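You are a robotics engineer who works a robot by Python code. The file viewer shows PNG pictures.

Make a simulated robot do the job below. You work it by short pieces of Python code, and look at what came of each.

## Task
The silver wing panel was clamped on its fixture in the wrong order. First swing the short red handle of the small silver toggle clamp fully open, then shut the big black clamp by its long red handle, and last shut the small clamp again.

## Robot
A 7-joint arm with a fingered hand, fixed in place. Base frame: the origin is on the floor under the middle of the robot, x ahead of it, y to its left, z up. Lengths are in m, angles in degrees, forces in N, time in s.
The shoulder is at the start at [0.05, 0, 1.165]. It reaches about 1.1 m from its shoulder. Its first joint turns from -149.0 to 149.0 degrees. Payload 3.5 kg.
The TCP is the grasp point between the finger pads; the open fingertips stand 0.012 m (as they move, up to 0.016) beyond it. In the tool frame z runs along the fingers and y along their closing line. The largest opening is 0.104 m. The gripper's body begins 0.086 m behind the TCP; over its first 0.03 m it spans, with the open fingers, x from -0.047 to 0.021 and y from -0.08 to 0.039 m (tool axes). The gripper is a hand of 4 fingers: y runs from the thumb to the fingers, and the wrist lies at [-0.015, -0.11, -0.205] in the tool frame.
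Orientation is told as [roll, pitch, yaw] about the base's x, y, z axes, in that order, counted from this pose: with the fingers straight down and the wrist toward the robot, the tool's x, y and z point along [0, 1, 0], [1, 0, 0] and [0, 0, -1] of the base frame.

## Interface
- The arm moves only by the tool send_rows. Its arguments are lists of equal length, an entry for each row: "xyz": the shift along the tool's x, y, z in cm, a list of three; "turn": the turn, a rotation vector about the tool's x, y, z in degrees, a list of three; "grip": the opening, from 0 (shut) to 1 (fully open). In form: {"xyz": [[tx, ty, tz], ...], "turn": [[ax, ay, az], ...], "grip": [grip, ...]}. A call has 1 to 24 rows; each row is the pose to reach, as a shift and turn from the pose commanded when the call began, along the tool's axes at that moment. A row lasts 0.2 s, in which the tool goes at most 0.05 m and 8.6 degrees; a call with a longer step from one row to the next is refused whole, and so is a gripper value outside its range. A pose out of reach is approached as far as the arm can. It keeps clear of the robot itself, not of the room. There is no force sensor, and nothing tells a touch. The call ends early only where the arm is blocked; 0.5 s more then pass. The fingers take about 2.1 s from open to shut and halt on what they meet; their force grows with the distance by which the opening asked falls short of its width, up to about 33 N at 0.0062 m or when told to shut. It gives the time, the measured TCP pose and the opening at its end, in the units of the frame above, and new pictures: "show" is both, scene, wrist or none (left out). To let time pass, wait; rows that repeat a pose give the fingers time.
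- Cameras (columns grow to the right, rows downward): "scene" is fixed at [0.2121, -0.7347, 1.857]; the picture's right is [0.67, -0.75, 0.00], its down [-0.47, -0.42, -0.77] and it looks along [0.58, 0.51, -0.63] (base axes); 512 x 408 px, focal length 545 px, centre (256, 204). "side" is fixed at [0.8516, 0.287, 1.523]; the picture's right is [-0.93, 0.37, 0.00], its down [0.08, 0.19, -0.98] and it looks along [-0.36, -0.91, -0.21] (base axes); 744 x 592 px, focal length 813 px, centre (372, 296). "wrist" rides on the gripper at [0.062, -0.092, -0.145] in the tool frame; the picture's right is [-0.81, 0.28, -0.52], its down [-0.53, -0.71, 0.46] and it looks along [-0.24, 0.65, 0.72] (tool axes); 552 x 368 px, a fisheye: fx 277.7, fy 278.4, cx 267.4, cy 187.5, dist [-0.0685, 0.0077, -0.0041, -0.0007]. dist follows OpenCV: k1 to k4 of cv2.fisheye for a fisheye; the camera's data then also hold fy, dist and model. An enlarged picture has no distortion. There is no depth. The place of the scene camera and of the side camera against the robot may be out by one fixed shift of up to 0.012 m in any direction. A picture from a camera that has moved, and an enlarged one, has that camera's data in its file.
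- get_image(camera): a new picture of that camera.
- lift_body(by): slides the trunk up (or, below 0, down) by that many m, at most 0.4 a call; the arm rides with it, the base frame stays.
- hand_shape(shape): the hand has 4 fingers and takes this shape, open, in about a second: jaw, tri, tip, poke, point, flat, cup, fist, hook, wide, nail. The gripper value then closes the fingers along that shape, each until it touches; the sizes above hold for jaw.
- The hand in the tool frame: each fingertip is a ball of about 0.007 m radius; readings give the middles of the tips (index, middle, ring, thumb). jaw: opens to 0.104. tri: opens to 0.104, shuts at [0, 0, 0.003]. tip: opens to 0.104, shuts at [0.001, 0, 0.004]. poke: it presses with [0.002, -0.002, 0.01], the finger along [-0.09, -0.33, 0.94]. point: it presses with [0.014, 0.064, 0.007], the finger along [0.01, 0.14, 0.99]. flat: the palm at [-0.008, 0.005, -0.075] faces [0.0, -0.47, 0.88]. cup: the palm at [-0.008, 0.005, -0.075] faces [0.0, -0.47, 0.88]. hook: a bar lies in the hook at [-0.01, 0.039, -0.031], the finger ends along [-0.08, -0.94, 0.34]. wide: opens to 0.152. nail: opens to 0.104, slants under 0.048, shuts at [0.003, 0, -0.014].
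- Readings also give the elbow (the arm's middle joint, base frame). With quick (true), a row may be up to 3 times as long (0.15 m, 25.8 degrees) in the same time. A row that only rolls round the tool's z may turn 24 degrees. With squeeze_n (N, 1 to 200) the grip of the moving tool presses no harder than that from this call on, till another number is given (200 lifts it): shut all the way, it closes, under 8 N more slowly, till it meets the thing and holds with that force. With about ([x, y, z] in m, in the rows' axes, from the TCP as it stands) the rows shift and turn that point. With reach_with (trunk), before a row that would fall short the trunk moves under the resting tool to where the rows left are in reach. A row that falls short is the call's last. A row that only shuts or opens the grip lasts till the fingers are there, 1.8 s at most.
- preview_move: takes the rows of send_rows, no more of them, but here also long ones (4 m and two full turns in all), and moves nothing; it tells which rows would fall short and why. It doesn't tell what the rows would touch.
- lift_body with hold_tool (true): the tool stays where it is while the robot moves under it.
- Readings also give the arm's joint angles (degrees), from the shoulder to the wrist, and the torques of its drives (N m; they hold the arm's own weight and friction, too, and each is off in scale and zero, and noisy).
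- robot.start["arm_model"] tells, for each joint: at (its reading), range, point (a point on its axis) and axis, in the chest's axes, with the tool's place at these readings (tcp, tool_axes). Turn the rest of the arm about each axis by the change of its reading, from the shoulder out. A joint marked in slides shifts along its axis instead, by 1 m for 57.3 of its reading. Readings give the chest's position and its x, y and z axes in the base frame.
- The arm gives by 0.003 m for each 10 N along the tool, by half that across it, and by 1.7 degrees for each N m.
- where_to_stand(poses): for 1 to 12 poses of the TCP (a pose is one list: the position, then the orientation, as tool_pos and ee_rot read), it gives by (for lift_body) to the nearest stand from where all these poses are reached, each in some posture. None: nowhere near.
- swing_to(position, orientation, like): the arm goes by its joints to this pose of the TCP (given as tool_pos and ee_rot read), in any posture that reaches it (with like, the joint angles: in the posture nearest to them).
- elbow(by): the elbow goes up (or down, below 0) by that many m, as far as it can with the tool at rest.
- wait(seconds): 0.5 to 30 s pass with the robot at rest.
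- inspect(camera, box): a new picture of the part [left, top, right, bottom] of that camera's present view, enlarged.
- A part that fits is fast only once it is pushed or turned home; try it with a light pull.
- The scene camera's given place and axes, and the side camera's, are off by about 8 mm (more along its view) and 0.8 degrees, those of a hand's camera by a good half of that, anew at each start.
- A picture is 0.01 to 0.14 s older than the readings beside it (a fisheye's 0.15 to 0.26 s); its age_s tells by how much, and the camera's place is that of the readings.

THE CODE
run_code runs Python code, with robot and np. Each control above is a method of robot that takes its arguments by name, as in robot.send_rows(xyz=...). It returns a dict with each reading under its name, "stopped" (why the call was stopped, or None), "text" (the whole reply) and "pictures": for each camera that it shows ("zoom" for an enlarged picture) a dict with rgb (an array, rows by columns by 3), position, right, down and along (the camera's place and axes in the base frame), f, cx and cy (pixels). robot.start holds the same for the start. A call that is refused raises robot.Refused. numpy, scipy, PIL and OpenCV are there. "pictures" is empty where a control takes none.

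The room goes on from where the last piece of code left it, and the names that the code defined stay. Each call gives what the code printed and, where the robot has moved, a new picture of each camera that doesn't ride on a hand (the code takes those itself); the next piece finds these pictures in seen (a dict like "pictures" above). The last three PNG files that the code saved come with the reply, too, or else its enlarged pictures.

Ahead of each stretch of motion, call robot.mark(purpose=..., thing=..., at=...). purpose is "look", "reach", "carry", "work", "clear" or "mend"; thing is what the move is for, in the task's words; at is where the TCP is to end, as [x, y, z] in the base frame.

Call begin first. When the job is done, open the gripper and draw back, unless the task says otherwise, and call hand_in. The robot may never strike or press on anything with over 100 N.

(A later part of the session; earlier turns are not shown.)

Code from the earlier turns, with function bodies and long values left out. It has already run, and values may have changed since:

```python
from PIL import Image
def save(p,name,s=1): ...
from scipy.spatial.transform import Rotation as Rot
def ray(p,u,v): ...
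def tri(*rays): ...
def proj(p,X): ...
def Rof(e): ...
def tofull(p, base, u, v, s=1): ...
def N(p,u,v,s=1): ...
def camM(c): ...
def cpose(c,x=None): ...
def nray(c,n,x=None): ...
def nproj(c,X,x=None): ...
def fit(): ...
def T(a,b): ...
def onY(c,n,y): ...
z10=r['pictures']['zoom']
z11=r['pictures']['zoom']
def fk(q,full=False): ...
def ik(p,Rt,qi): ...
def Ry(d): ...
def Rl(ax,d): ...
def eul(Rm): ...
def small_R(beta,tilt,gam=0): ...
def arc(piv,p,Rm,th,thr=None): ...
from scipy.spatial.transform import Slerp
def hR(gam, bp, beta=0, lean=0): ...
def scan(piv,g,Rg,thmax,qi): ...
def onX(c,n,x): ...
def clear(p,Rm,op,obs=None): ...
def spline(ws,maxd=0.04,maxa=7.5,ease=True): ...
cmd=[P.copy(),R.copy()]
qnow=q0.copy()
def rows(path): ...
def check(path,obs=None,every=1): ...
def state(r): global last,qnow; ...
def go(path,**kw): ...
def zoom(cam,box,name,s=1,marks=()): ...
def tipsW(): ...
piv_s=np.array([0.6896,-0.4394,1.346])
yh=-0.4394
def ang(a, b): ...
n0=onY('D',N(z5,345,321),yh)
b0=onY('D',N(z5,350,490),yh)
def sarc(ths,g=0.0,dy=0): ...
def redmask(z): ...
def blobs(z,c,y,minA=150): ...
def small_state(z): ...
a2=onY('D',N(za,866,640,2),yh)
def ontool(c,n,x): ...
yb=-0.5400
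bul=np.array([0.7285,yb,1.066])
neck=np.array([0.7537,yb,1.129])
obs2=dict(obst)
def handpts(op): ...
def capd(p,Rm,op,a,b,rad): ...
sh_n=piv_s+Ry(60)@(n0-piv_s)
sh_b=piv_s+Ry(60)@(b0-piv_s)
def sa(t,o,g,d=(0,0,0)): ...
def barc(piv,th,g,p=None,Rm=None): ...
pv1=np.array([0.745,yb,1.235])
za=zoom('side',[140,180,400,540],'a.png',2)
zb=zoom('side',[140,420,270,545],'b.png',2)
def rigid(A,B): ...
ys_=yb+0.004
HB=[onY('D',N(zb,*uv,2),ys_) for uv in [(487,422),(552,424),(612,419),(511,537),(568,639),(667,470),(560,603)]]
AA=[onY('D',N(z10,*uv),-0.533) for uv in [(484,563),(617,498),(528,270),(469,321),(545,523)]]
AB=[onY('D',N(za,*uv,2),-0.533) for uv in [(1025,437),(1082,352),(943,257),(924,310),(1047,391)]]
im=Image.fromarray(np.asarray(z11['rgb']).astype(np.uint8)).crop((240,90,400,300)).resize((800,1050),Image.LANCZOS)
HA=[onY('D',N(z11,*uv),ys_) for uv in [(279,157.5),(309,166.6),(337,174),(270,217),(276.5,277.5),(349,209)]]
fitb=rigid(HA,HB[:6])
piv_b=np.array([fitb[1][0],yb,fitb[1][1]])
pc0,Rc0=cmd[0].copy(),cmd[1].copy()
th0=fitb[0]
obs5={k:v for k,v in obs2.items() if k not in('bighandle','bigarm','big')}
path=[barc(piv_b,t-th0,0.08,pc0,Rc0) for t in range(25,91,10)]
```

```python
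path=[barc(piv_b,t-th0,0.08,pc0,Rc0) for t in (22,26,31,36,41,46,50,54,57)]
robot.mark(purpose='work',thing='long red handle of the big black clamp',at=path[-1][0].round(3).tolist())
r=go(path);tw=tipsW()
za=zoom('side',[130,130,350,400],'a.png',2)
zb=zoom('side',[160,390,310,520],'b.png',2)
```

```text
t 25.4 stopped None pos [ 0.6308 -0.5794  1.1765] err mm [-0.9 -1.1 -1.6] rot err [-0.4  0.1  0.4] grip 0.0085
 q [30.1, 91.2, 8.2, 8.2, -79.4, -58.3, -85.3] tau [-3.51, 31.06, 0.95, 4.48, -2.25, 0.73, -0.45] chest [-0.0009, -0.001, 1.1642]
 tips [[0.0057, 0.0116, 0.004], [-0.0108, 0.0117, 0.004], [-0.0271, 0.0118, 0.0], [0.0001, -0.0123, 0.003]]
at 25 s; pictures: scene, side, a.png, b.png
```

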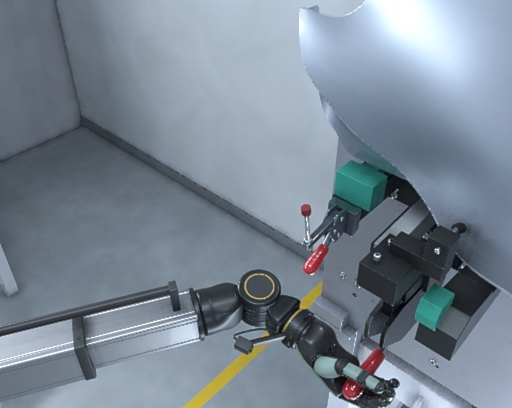

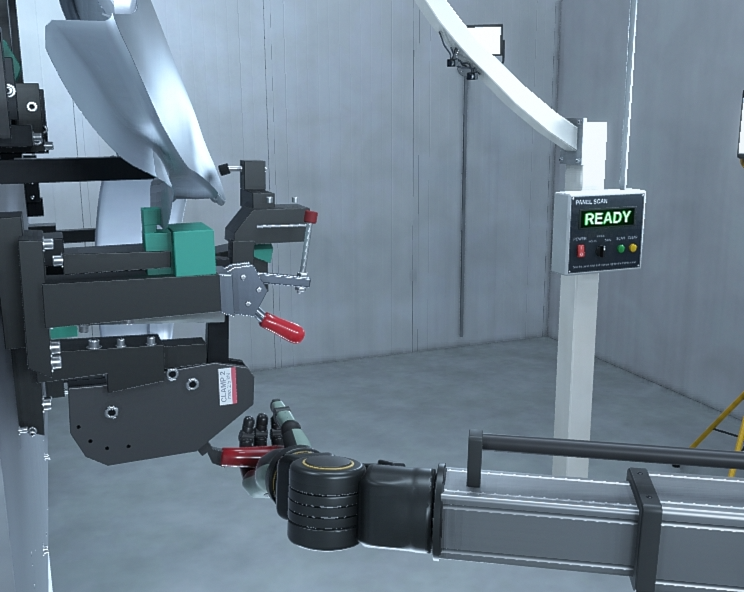

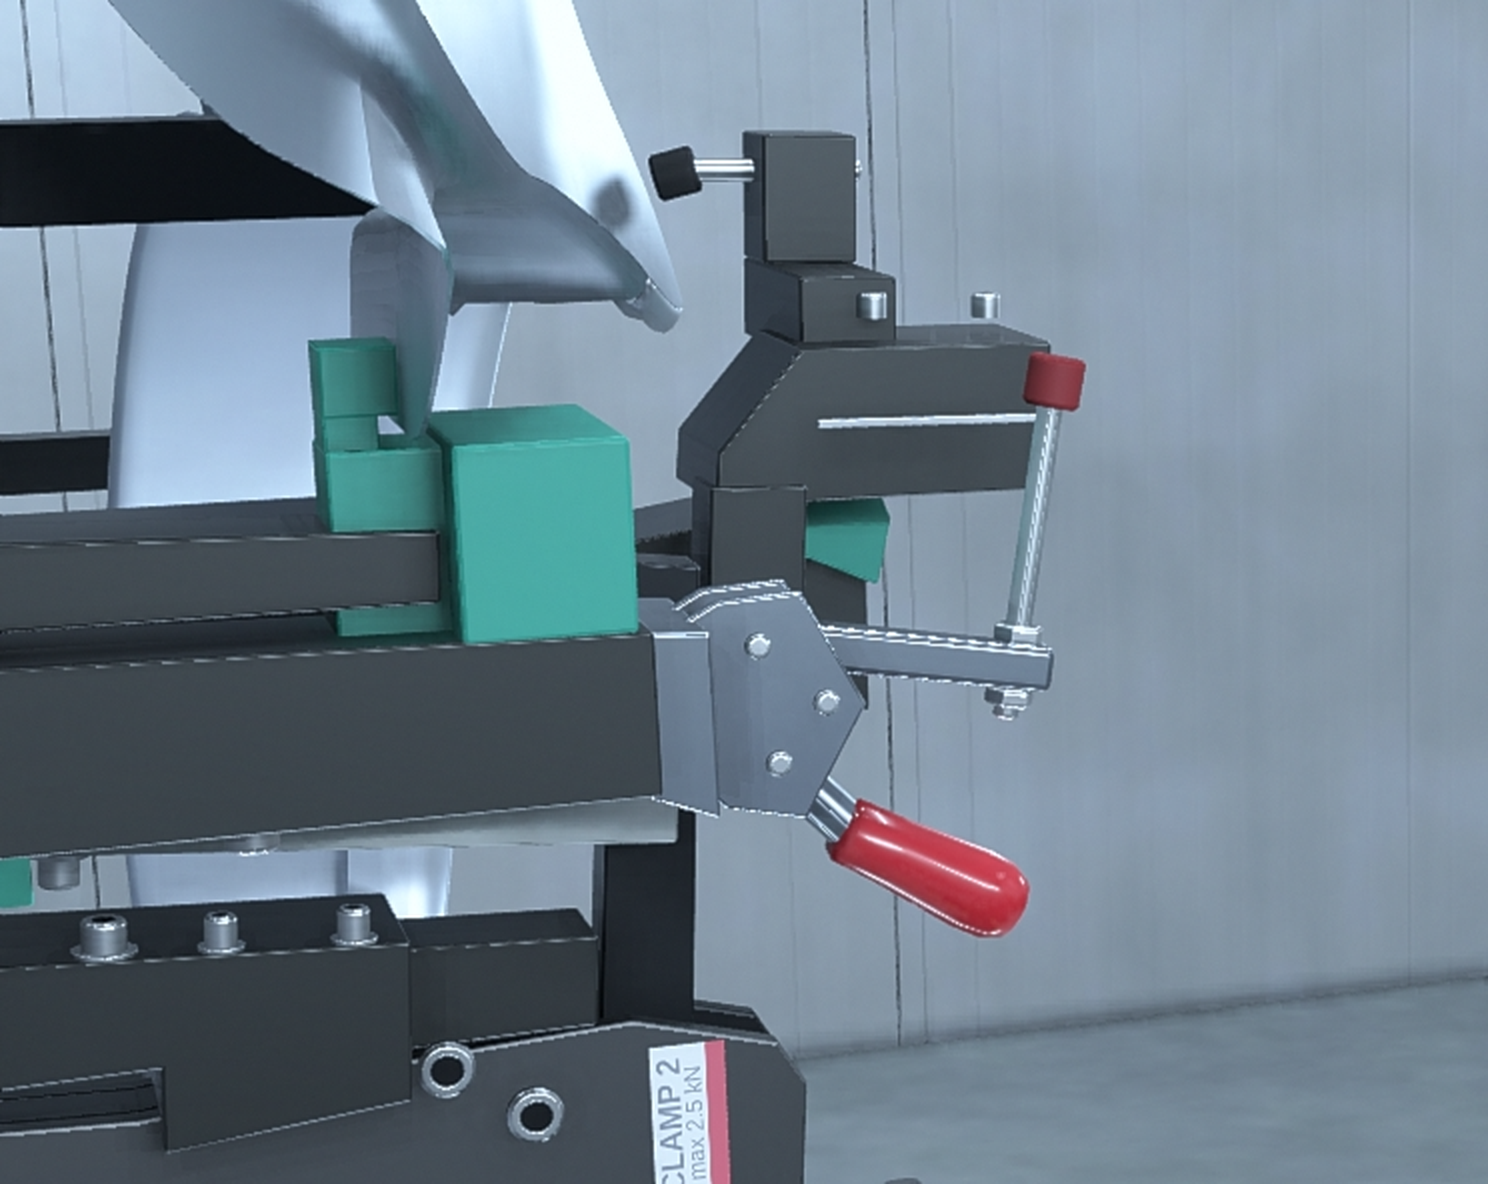

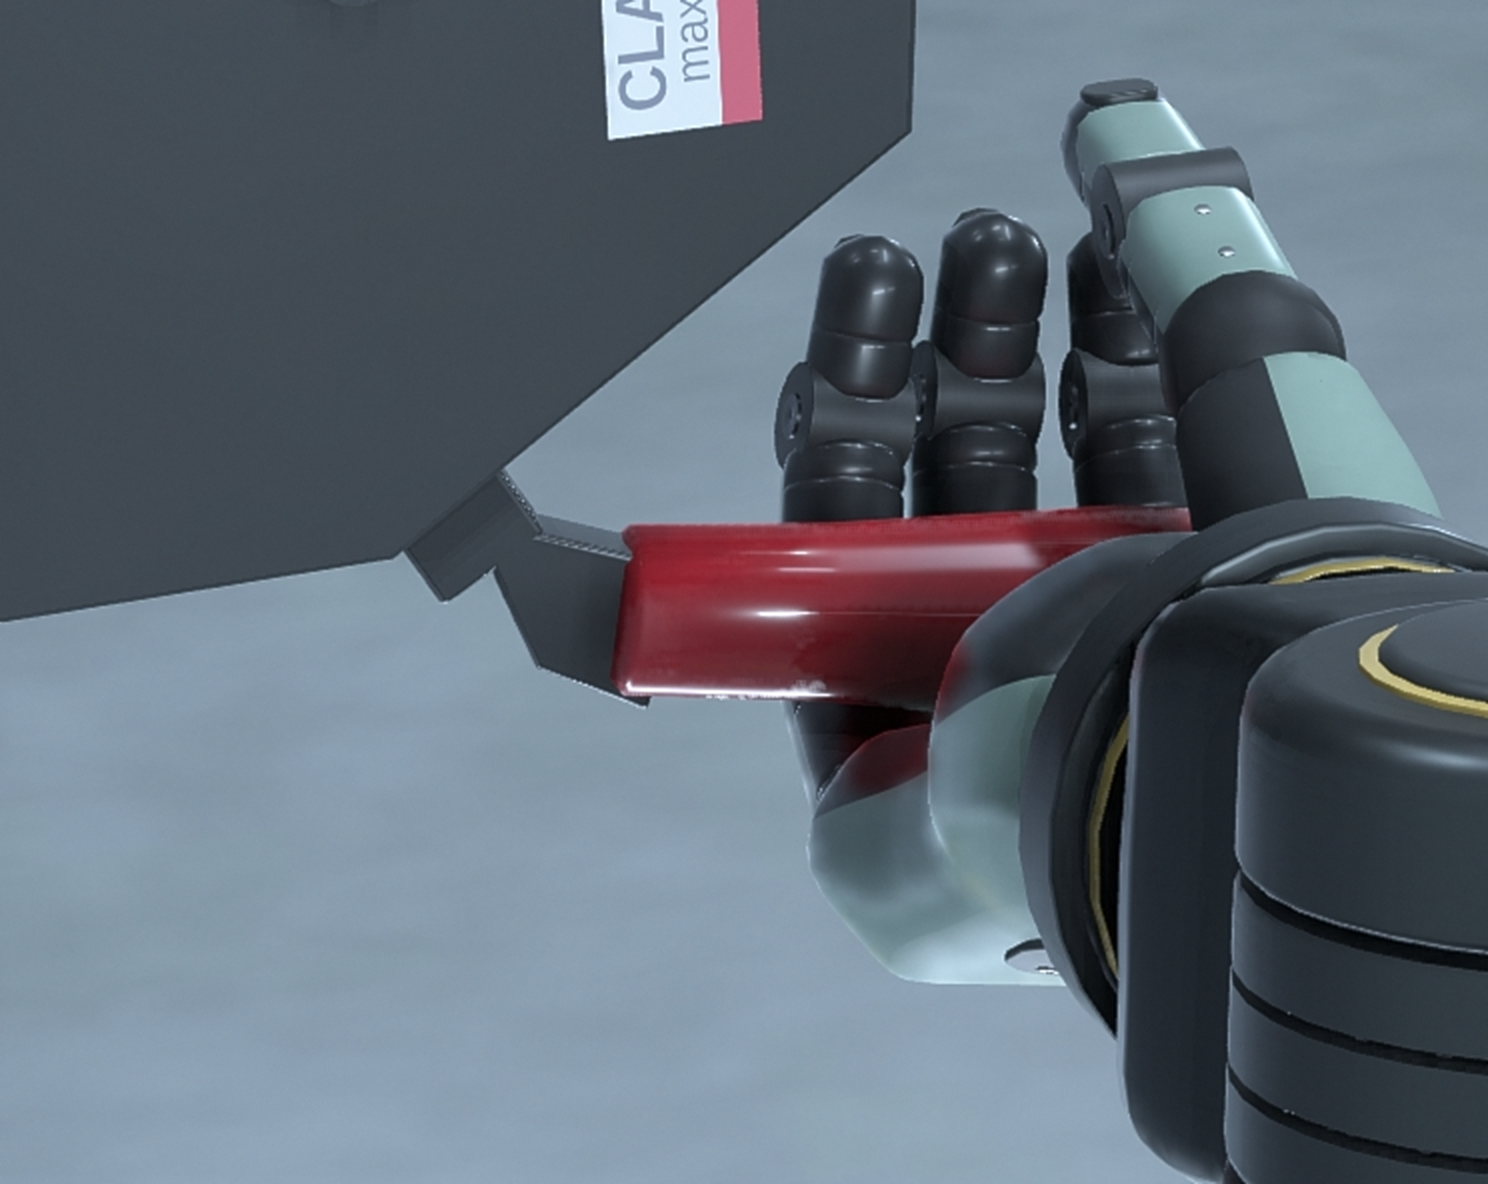

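```python
HC=[onY('D',N(zb,*uv,2),ys_) for uv in [(445,601),(494,568),(540,534),(538,665),(646,708)]]
print(rigid(HA[:5],HC));print(rigid(HB[:5],HC))
AC=[onY('D',N(za,*uv,2),-0.533) for uv in [(802,346),(819,424),(720,455)]]
AA2=[onY('D',N(z10,*uv),-0.533) for uv in [(528,270),(469,321),(405,240)]]
print(rigid(AA2,AC))
pab=np.array([0.7054,0,1.2592]);print([round(ang(pab,c)-ang(pab,a),2)%360 for a,c in zip(AA2,AC)])
zc=zoom('scene',[410,190,500,270],'c.png',2)
zpad0=zoom('side',[190,140,290,220],'d.png',1)
```

```text
(np.float64(58.05), array([0.7434, 1.1896]), [[0.1, -0.4], [-0.2, 0.2], [-0.2, 0.4], [0.3, -0.2], [0.0, 0.1]])
(np.float64(38.75), array([0.7433, 1.1896]), [[0.2, -0.2], [-0.3, -0.1], [-0.3, 0.3], [0.4, -0.3], [-0.0, 0.3]])
(np.float64(67.86), array([0.7069, 1.2586]), [[0.4, -0.8], [-0.6, 0.5], [0.2, 0.3]])
[np.float64(68.41), np.float64(68.66), np.float64(68.42)]
at 25 s; pictures: c.png, d.png
```

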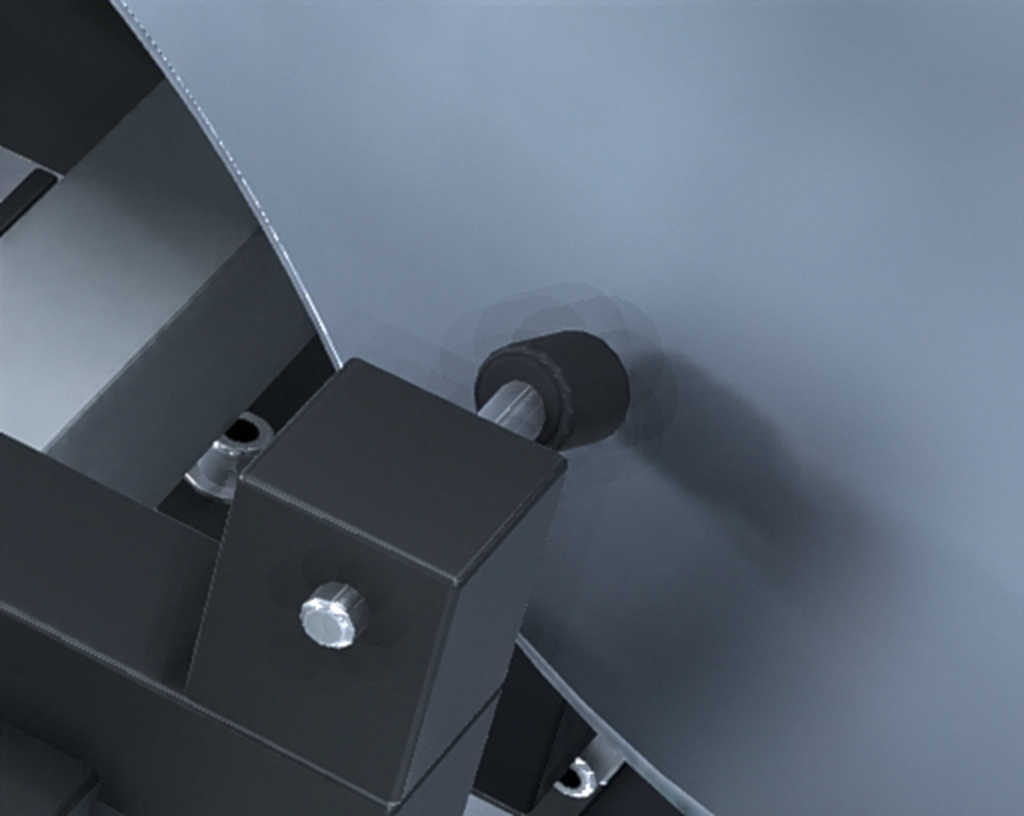

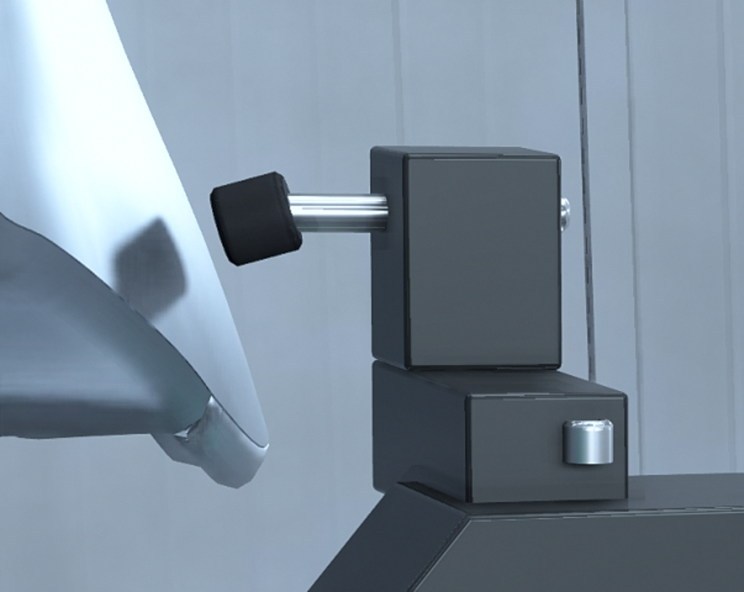

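```python
piv_b=np.array([0.7434,yb,1.1896]);pc0,Rc0=cmd[0].copy(),cmd[1].copy();th0=57
path=[barc(piv_b,t-th0,0.08,pc0,Rc0) for t in (59,62,65,68,70.5,73)]
robot.mark(purpose='work',thing='long red handle of the big black clamp',at=path[-1][0].round(3).tolist())
r=go(path);tw=tipsW()
zb=zoom('side',[160,390,310,520],'b.png',2)
zpad=zoom('side',[190,140,290,220],'d.png',1)
```

```text
t 27.2 stopped None pos [ 0.6345 -0.5807  1.1975] err mm [  1.6  -2.4 -11.8] rot err [-1.3 -0.4  0.2] grip 0.0088
 q [29.9, 92.5, 8.3, 8.3, -80.1, -61.3, -101.2] tau [-3.16, 49.15, 2.53, 6.24, -6.55, 1.14, -1.03] chest [0.0026, -0.0037, 1.1644]
 tips [[0.0064, 0.0149, 0.0053], [-0.0108, 0.0117, 0.004], [-0.0271, 0.0118, 0.0], [0.0001, -0.0123, 0.003]]
at 27 s; pictures: scene, side, b.png, d.png
```

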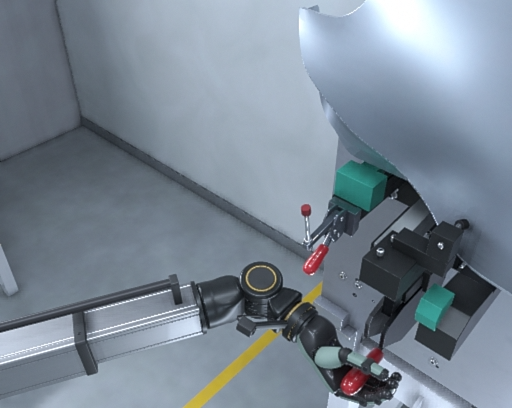

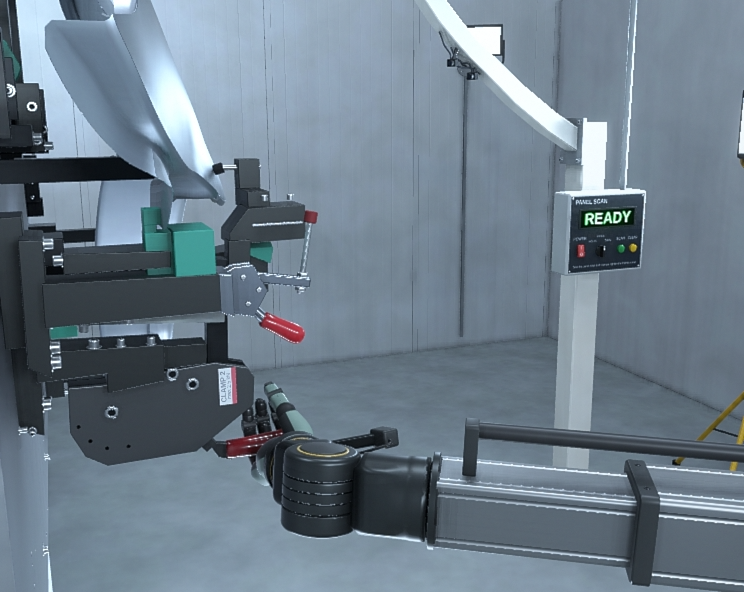

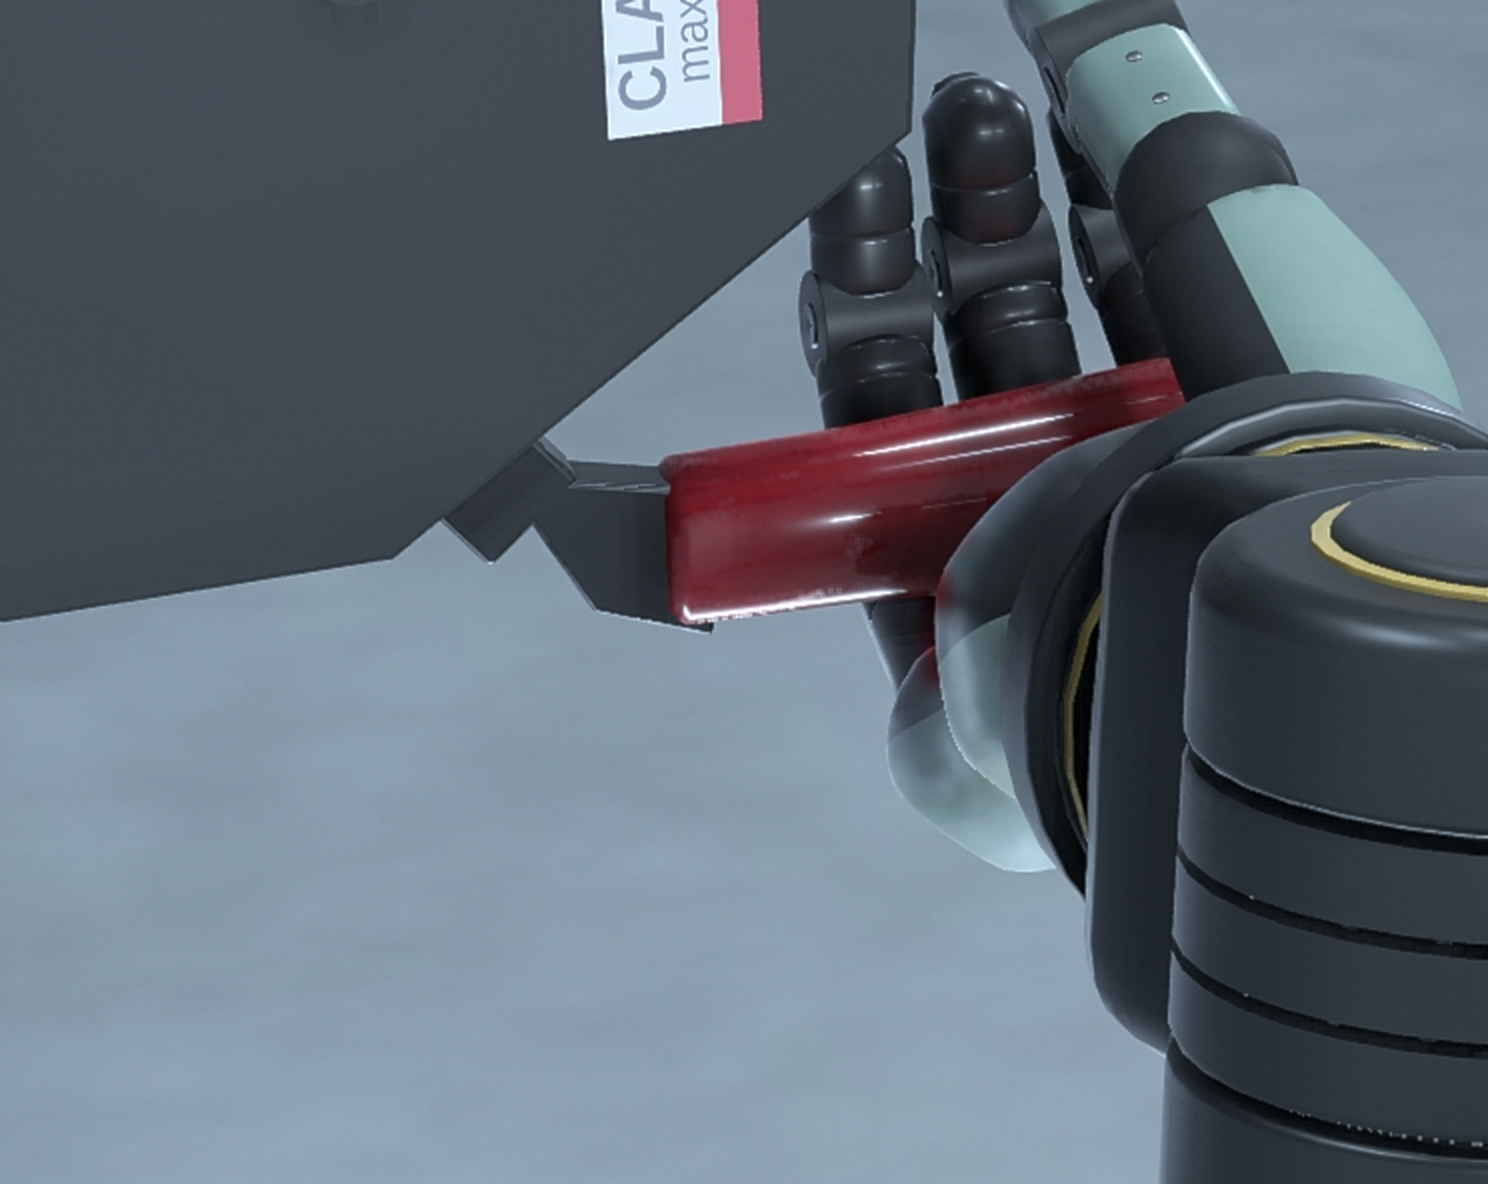

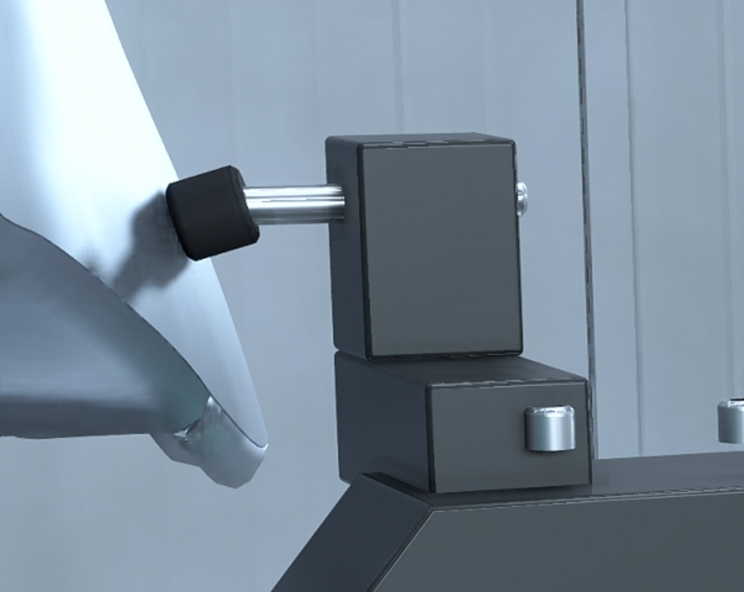

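```python
HD=[onY('D',N(zb,*uv,2),ys_) for uv in [(491,562),(533,524),(575,483),(596,609),(711,632)]]
print(rigid(HA[:5],HD),[round(ang(piv_b,c)-ang(piv_b,a),1) for a,c in zip(HA,HD)])
zb_prev=zb
path=[barc(piv_b,t-th0,0.08,pc0,Rc0) for t in (74.5,76)]
robot.mark(purpose='work',thing='long red handle of the big black clamp',at=path[-1][0].round(3).tolist())
r=go(path)
zb=zoom('side',[160,390,310,520],'b.png',2)
zpad=zoom('side',[190,140,290,220],'d.png',1)
```

```text
(np.float64(68.15), array([0.7433, 1.1895]), [[0.0, -0.4], [-0.2, 0.4], [0.1, 0.5], [0.2, -0.3], [-0.1, -0.1]]) [np.float64(68.4), np.float64(67.4), np.float64(67.4), np.float64(68.4), np.float64(68.1)]
t 28.2 stopped None pos [ 0.6354 -0.5808  1.2025] err mm [  1.3  -2.5 -12.6] rot err [-1.7 -0.6  0.6] grip 0.0088
 q [30.0, 92.7, 8.3, 8.3, -80.5, -61.4, -103.9] tau [-4.63, 51.83, 2.43, 5.05, -7.18, 1.1, -1.03] chest [0.0027, -0.0041, 1.1645]
 tips [[0.0065, 0.0101, 0.0028], [-0.0108, 0.0117, 0.004], [-0.0271, 0.0118, 0.0], [0.0001, -0.0123, 0.003]]
at 28 s; pictures: scene, side, b.png, d.png
```

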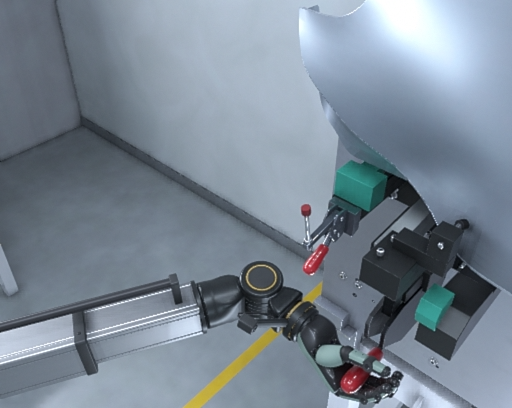

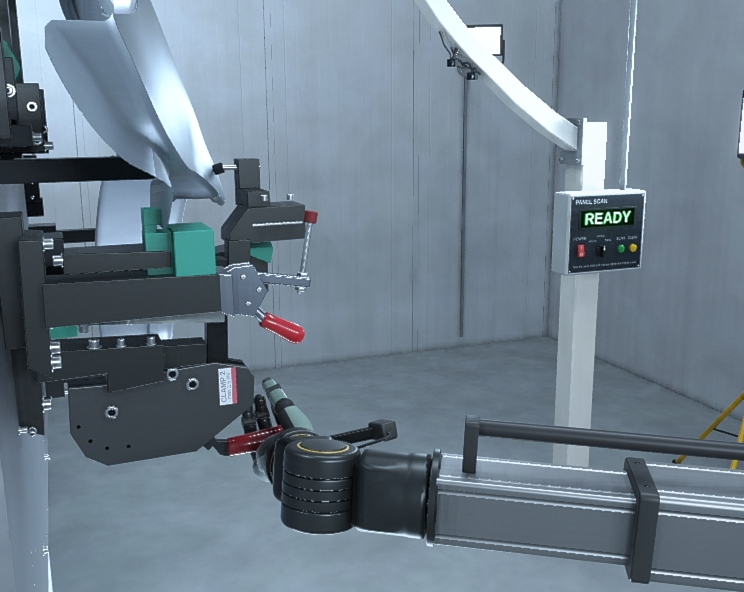

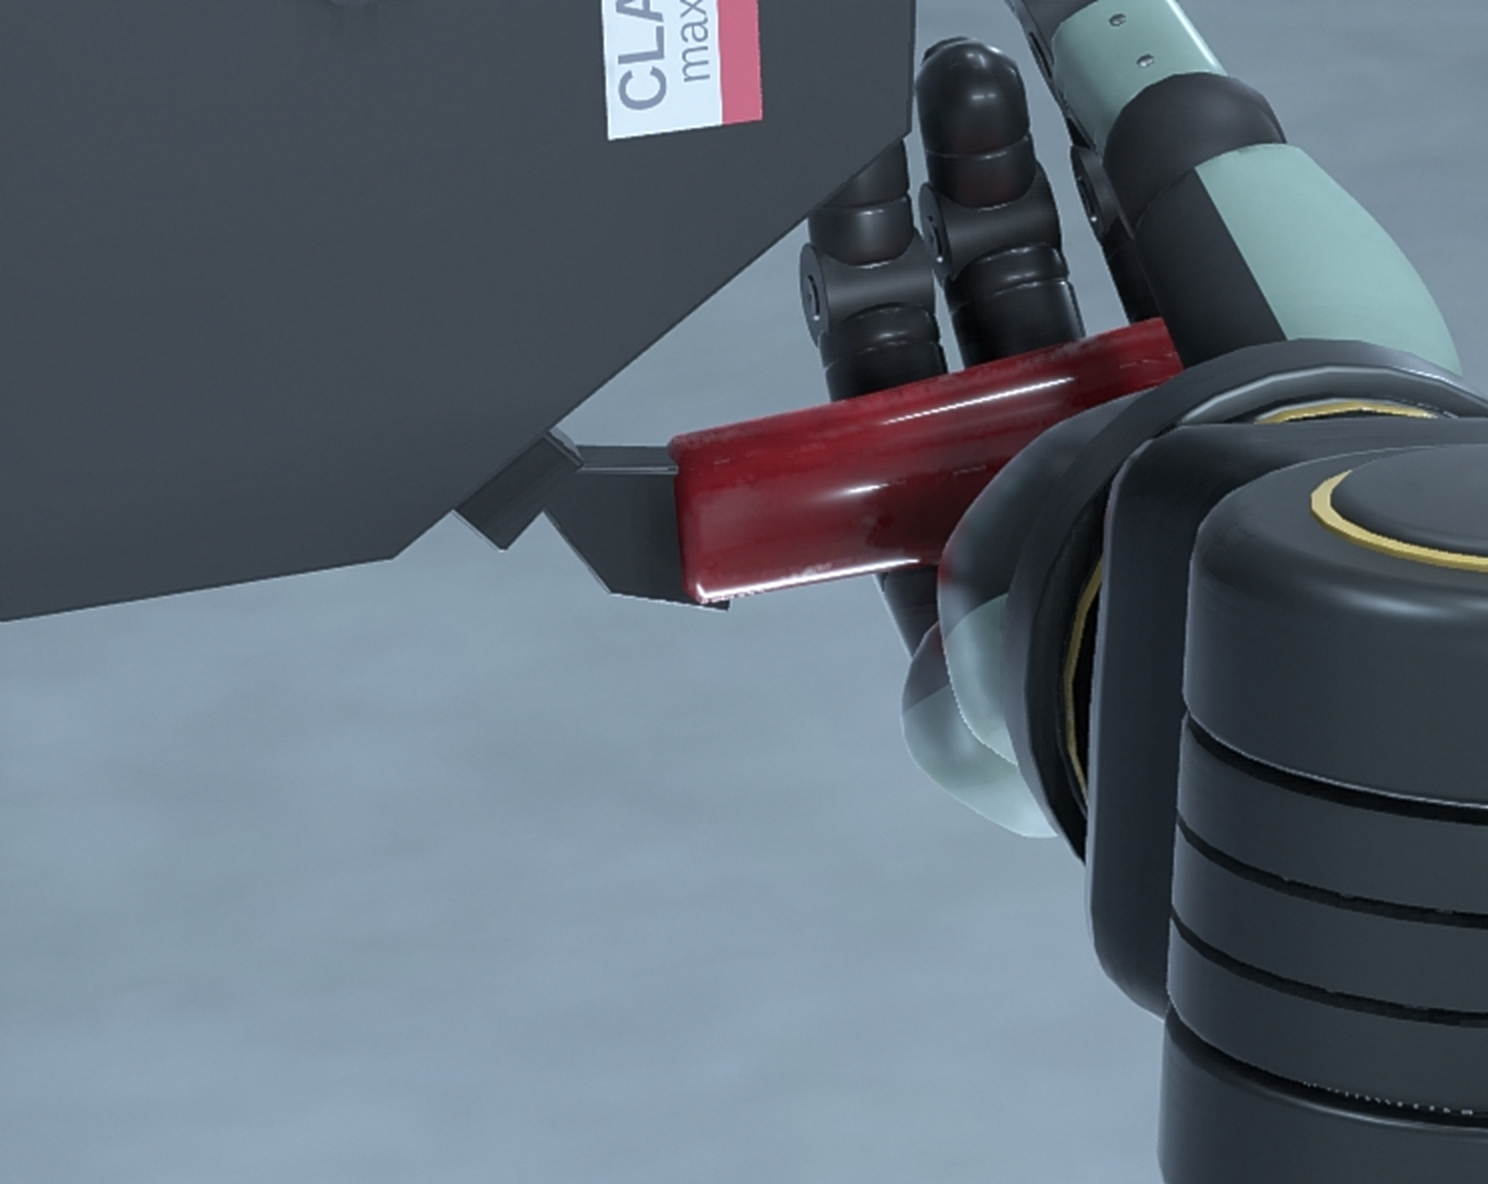

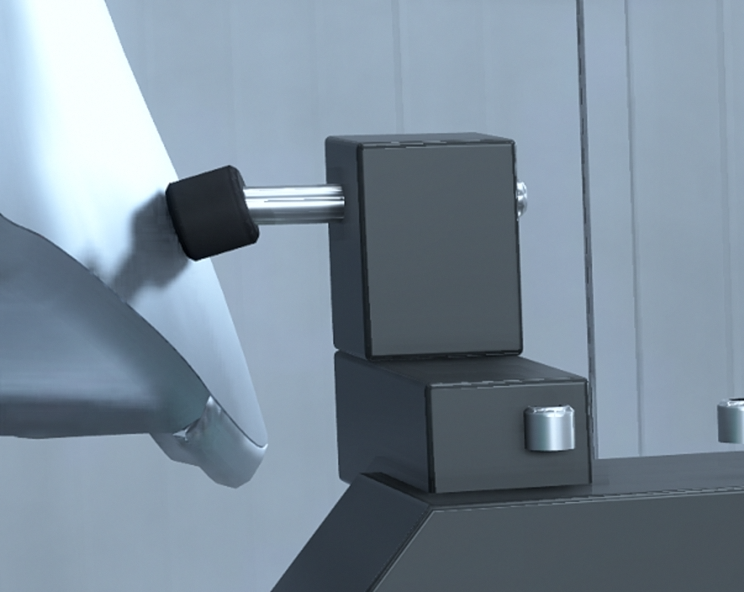

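```python
HE=[onY('D',N(zb,*uv,2),ys_) for uv in [(503,549),(543,511),(584,467),(610,593),(727,610)]]
print(rigid(HA[:5],HE)[:2])
zb_prev=zb
path=[barc(piv_b,t-th0,0.08,pc0,Rc0) for t in (77.5,79)]
robot.mark(purpose='work',thing='long red handle of the big black clamp',at=path[-1][0].round(3).tolist())
r=go(path)
zb=zoom('side',[160,390,310,520],'b.png',2)
```

```text
(np.float64(70.63), array([0.7433, 1.1898]))
t 29.3 stopped None pos [ 0.638  -0.5815  1.2053] err mm [  2.4  -3.2 -15.5] rot err [-2.7 -0.9  0.5] grip 0.0082
 q [29.9, 92.6, 8.3, 8.3, -81.8, -61.6, -105.8] tau [-8.47, 62.28, 3.57, 6.91, -9.42, 1.88, -1.55] chest [0.0022, -0.0045, 1.1641]
 tips [[0.0064, 0.0147, 0.0051], [-0.0108, 0.0117, 0.004], [-0.0271, 0.0118, 0.0], [0.0001, -0.0123, 0.003]]
at 29 s; pictures: scene, side, b.png
```

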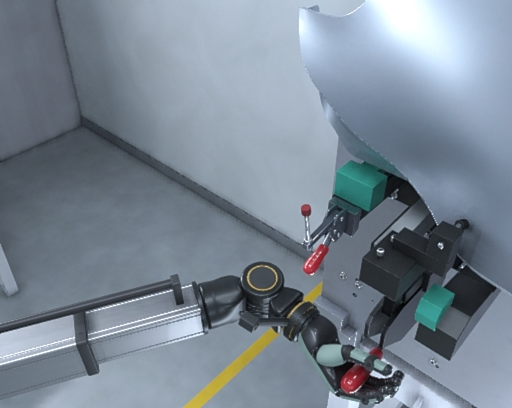

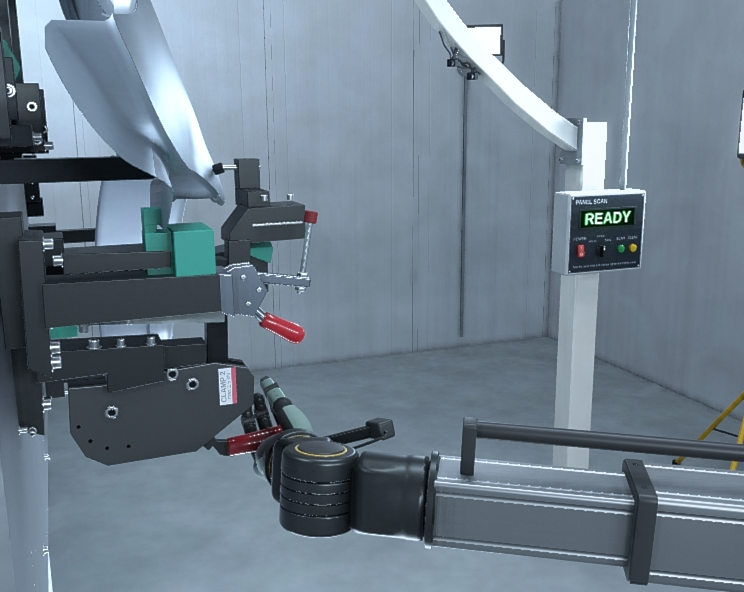

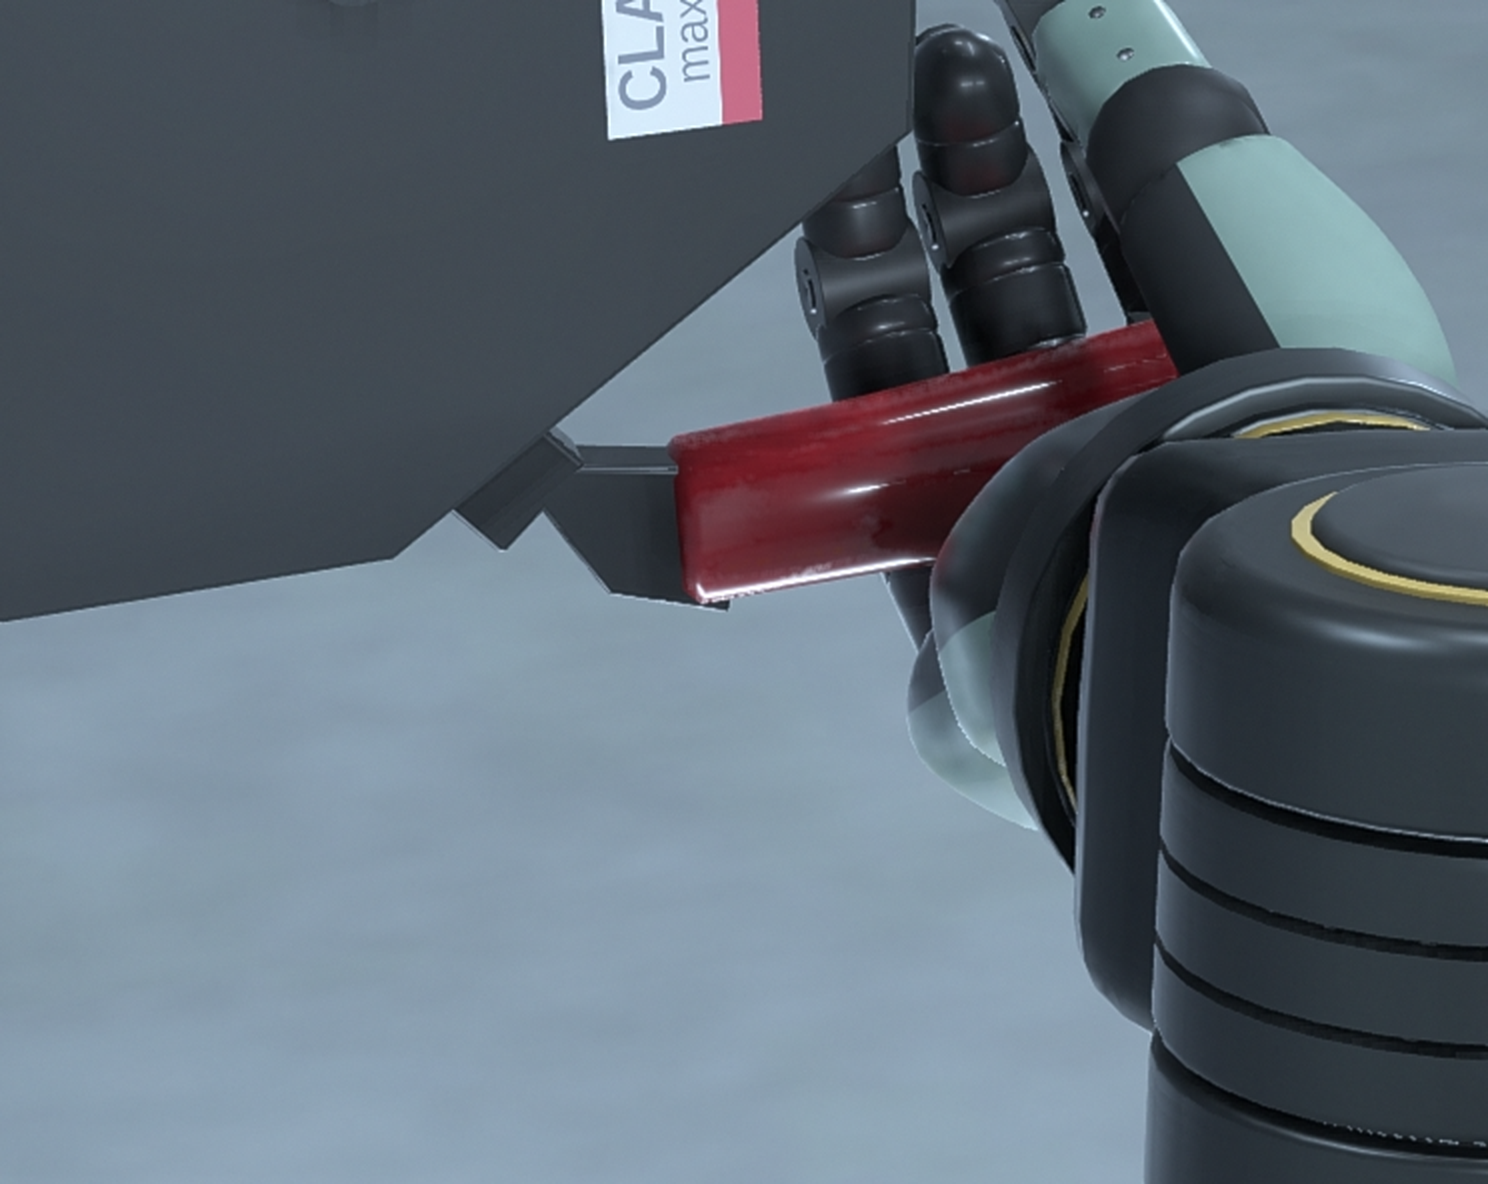

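```python
def handpts(op):
    h=op/2+0.007;L=[]
    for x,pip in ((0.006,0.0205),(-0.011,0.032),(-0.028,0.034)):
        J=np.array([[x,h,0.003],[x,0.85*h+0.009+(pip-0.02)*0.4,-0.012],[x,pip+0.52*(h-0.007),-0.036],[x*1.3,0.028,-0.078]])
        for a,b,n in ((0,1,1),(1,2,2),(2,3,3)):
            for s in np.arange(n)/n: L.append((J[a]+(J[b]-J[a])*s,0.0085))
        L.append((J[3],0.011))
    J=np.array([[0,-h,0.003],[0.002,-0.0115-0.677*(h+0.0035),-0.021],[0.004,-0.0305-0.19*(h+0.0035),-0.051],[0.005,-0.025,-0.095]])
    for a,b,n,rr in ((0,1,3,0.008),(1,2,4,0.0085),(2,3,3,0.013)):
        for s in np.arange(n)/n: L.append((J[a]+(J[b]-J[a])*s,rr))
    for x in (-0.035,0.01):
        for y,z in ((0.02,-0.085),(-0.02,-0.097),(-0.06,-0.11),(-0.01,-0.125)): L.append(([x,y,z],0.014))
    for s in (0,0.5,1): L.append((np.array([-0.015,-0.06,-0.14])*(1-s)+s*np.array([-0.015,-0.11,-0.205]),0.04+0.015*s))
    L.append(([0.062,-0.092,-0.145],0.025))
    return np.array([l[0] for l in L],float),np.array([l[1] for l in L])
bul2=piv_b+Ry(70.6)@(bul-piv_b);neck2=piv_b+Ry(70.6)@(neck-piv_b)
obs6={k:v for k,v in obs5.items() if k not in('smhandle','smarm')}
obs6['bar']=([0.703,-0.472,1.332],[0.88,-0.408,1.42]);obs6['smclamp']=([0.672,-0.451,1.333],[0.705,-0.428,1.383]);obs6['grey']=([0.695,-0.53,1.308],[0.88,-0.496,1.36])
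obs6['bigarmup']=([0.60,-0.62,1.37],[0.72,-0.525,1.48]);obs6['bigbar']=([0.665,-0.56,1.26],[0.72,-0.525,1.38])
GS=0.35;ct=np.array([0.0025,-0.0322,-0.029])
def spose(th,r=0.056,m=0.018,ln=None,g=GS,dy=0):
    C=piv_s+Ry(th)@(np.array([0.6967-m,yh,1.346-r])-piv_s)+np.array([0,dy,0])
    ln=15+th*0.78 if ln is None else ln
    Rm=hR(78,84,0,ln);return (C-Rm@ct,Rm,g)
close=[spose(t) for t in (60,50,40,30,20,10,0,-5)]
q=qnow.copy()
for (p,Rm,g),t in zip(close,(60,50,40,30,20,10,0,-5)):
    q,e=ik(p,Rm,q);print(t,p.round(3),q.round(),clear(p,Rm,g*0.104,obs6),capd(p,Rm,g*0.104,piv_s+Ry(t)@(n0-piv_s),piv_s+Ry(t)@(b0-piv_s),0.0092))
def bp_(t,back,outw,g):
    p,Rm,_=barc(piv_b,t-th0,0,pc0,Rc0);return (p-back*Rm[:,2]+outw*Rm[:,0],Rm,g)
rel=[bp_(75,0,0,0.17),bp_(71,0,0,0.27),bp_(68,0.004,0.002,0.37),bp_(66.5,0.016,0.006,0.45),bp_(66,0.04,0.016,0.46),bp_(65,0.066,0.03,0.45)]
ent=spose(60,0.057,0.0235)
sle=Slerp([0,1],Rot.from_matrix([rel[-1][1],ent[1]]))
w1=spose(60,0.100,0.012);w2=spose(60,0.078,0.0245)
ws=[rel[-1],(np.array([0.582,-0.487,1.185]),sle(0.3).as_matrix(),0.42),(np.array([0.595,-0.472,1.245]),sle(0.8).as_matrix(),0.37),w1,w2,ent]
mid=spline(ws,maxd=0.022,ease=True)
path=rel+mid;print(len(path));q=qnow.copy()
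for p,Rm,g in path:
    q,e=ik(p,Rm,q);print(p.round(3),round(g,2),q.round(),clear(p,Rm,g*0.104,obs6),'sm',capd(p,Rm,g*0.104,sh_n,sh_b,0.0095),'stud',capd(p,Rm,g*0.104,a2+[0,0,0.004],a2+[-0.004,0,0.012],0.006),'big',capd(p,Rm,g*0.104,bul2,neck2,0.014))
```

```text
60 [ 0.653 -0.474  1.308] [ 24. 108.   7.   7. -55. -61. -96.] (0.011, 'grey', 14) (0.0003, 25)
50 [ 0.659 -0.474  1.301] [ 24. 107.   7.   7. -56. -57. -87.] (0.011, 'grey', 14) (0.0003, 25)
40 [ 0.667 -0.474  1.295] [ 24. 106.   7.   7. -58. -54. -78.] (0.011, 'grey', 14) (0.0003, 25)
30 [ 0.676 -0.474  1.291] [ 24. 105.   7.   7. -61. -50. -69.] (0.011, 'grey', 14) (0.0003, 25)
20 [ 0.685 -0.474  1.289] [ 23. 104.   7.   7. -65. -47. -59.] (0.01, 'grey', 14) (0.0003, 25)
10 [ 0.695 -0.474  1.288] [ 23. 103.   7.   7. -69. -45. -48.] (0.009, 'grey', 14) (0.0003, 25)
0 [ 0.705 -0.474  1.289] [ 23. 102.   7.   7. -75. -43. -36.] (0.008, 'grey', 14) (0.0003, 25)
-5 [ 0.71  -0.474  1.29 ] [ 23. 101.   7.   7. -77. -43. -31.] (0.008, 'grey', 14) (0.0003, 25)
17
[ 0.634 -0.578  1.213] 0.17 [  30.   94.    8.    8.  -78.  -62. -106.] (0.021, 'bigp0', 28) sm (0.0608, 40) stud (0.1052, 40) big (-0.0163, 5)
[ 0.632 -0.578  1.205] 0.27 [  30.   93.    8.    8.  -78.  -62. -101.] (0.023, 'bigp0', 28) sm (0.0667, 40) stud (0.1115, 40) big (-0.0138, 4)
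[ 0.63  -0.575  1.198] 0.37 [ 30.  93.   8.   8. -78. -61. -98.] (0.027, 'bigp0', 28) sm (0.0745, 40) stud (0.1191, 40) big (-0.0073, 4)
[ 0.626 -0.564  1.189] 0.45 [ 29.  92.   8.   8. -79. -61. -96.] (0.031, 'bigp0', 21) sm (0.0867, 40) stud (0.1304, 40) big (-0.0015, 3)
[ 0.616 -0.543  1.176] 0.46 [ 28.  91.   7.   7. -79. -62. -94.] (0.041, 'bigp0', 21) sm (0.1048, 39) stud (0.1505, 40) big (-0.0, 14)
[ 0.603 -0.52   1.161] 0.45 [ 27.  90.   7.   7. -80. -63. -91.] (0.058, 'bigp0', 21) sm (0.1252, 24) stud (0.1683, 22) big (0.0025, 14)
[ 0.598 -0.513  1.165] 0.44 [ 26.  91.   6.   6. -79. -63. -91.] (0.065, 'bigp0', 14) sm (0.1214, 24) stud (0.1638, 22) big (0.0009, 14)
[ 0.588 -0.498  1.174] 0.43 [ 26.  92.   6.   6. -76. -62. -91.] (0.062, 'bigp0', 14) sm (0.1143, 24) stud (0.1548, 21) big (0.007, 14)
[ 0.581 -0.485  1.188] 0.42 [ 25.  94.   5.   5. -72. -62. -91.] (0.059, 'bigp0', 14) sm (0.1042, 22) stud (0.1427, 21) big (0.0209, 14)
[ 0.581 -0.477  1.206] 0.4 [ 25.  97.   5.   5. -68. -61. -92.] (0.054, 'bigp0', 14) sm (0.09, 22) stud (0.1266, 21) big (0.0364, 14)
[ 0.586 -0.473  1.225] 0.39 [ 25. 100.   5.   5. -64. -60. -93.] (0.051, 'bigp0', 14) sm (0.0744, 22) stud (0.1089, 22) big (0.0503, 7)
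[ 0.594 -0.472  1.244] 0.37 [ 25. 102.   5.   5. -60. -59. -94.] (0.047, 'bigp0', 14) sm (0.0583, 23) stud (0.0907, 22) big (0.0613, 0)
[ 0.605 -0.473  1.26 ] 0.36 [ 25. 104.   6.   6. -57. -59. -94.] (0.041, 'bigp0', 14) sm (0.0417, 24) stud (0.0721, 24) big (0.0718, 0)
[ 0.616 -0.474  1.277] 0.35 [ 25. 106.   6.   6. -55. -59. -95.] (0.037, 'bigp0', 14) sm (0.0264, 24) stud (0.0531, 24) big (0.0849, 0)
[ 0.625 -0.474  1.295] 0.35 [ 25. 107.   6.   6. -54. -60. -96.] (0.035, 'grey', 14) sm (0.0164, 25) stud (0.0335, 24) big (0.1006, 0)
[ 0.64  -0.474  1.308] 0.35 [ 24. 108.   7.   7. -54. -61. -96.] (0.018, 'grey', 14) sm (0.0081, 25) stud (0.0151, 24) big (0.1122, 1)
[ 0.649 -0.474  1.312] 0.35 [ 24. 108.   7.   7. -55. -61. -96.] (0.011, 'grey', 14) sm (0.0055, 25) stud (0.0087, 25) big (0.1156, 1)
at 29 s; pictures: none, as the robot has not moved
```

```python
rel=[bp_(75,0,0,0.17),bp_(70.5,0,0,0.27),bp_(66.5,0.003,0.002,0.37),bp_(64.5,0.015,0.005,0.45),bp_(63.5,0.04,0.015,0.46),bp_(63,0.068,0.028,0.45)]
sle=Slerp([0,1],Rot.from_matrix([rel[-1][1],ent[1]]))
ws=[rel[-1],(np.array([0.586,-0.482,1.18]),sle(0.3).as_matrix(),0.42),(np.array([0.597,-0.471,1.245]),sle(0.8).as_matrix(),0.37),w1,w2,ent]
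mid=spline(ws,maxd=0.024,ease=True)
cl=[capd(p,Rm,g*0.104,bul2,neck2,0.014)[0] for p,Rm,g in rel+mid];print(cl)
assert min(cl[3:])>0.001
robot.mark(purpose='clear',thing='long red handle of the big black clamp',at=rel[-1][0].round(3).tolist())
r=go(rel)
zb2=zoom('side',[160,390,310,520],'b.png',1)
B=blobs(zb2,'D',yb);print(B[:1],'big handle angle',ang(piv_b,B[0][1])-ang(piv_b,blobs(z11,'D',yb)[0][1]))
d=np.abs(np.asarray(zb2['rgb']).astype(float)-np.asarray(zb['rgb']))[200:320,210:380].mean();print('stem picture difference',d)
```

```text
[-0.0163, -0.0132, -0.0045, 0.0022, 0.0021, 0.0071, 0.0061, 0.0139, 0.0277, 0.0423, 0.055, 0.0662, 0.0798, 0.0973, 0.1116, 0.1156]
t 31.0 stopped None pos [ 0.6073 -0.5177  1.1525] err mm [ 1.   0.5 -2.9] rot err [ 0.  -0.1  0.2] grip 0.0432
 q [26.5, 89.1, 6.9, 6.9, -80.3, -62.8, -88.1] tau [0.19, 21.43, -1.44, 2.86, -0.9, -0.23, -0.32] chest [0.0001, 0.0002, 1.1649]
 tips [[0.006, 0.0299, 0.0047], [-0.0109, 0.0301, 0.0036], [-0.0283, 0.0308, -0.0002], [0.0003, -0.0313, 0.0024]]
[(32345.0, array([ 0.6498, -0.54  ,  1.1619]))] big handle angle 70.23053586166833
stem picture difference 7.729575163398692
at 31 s; pictures: scene, side, b.png
```

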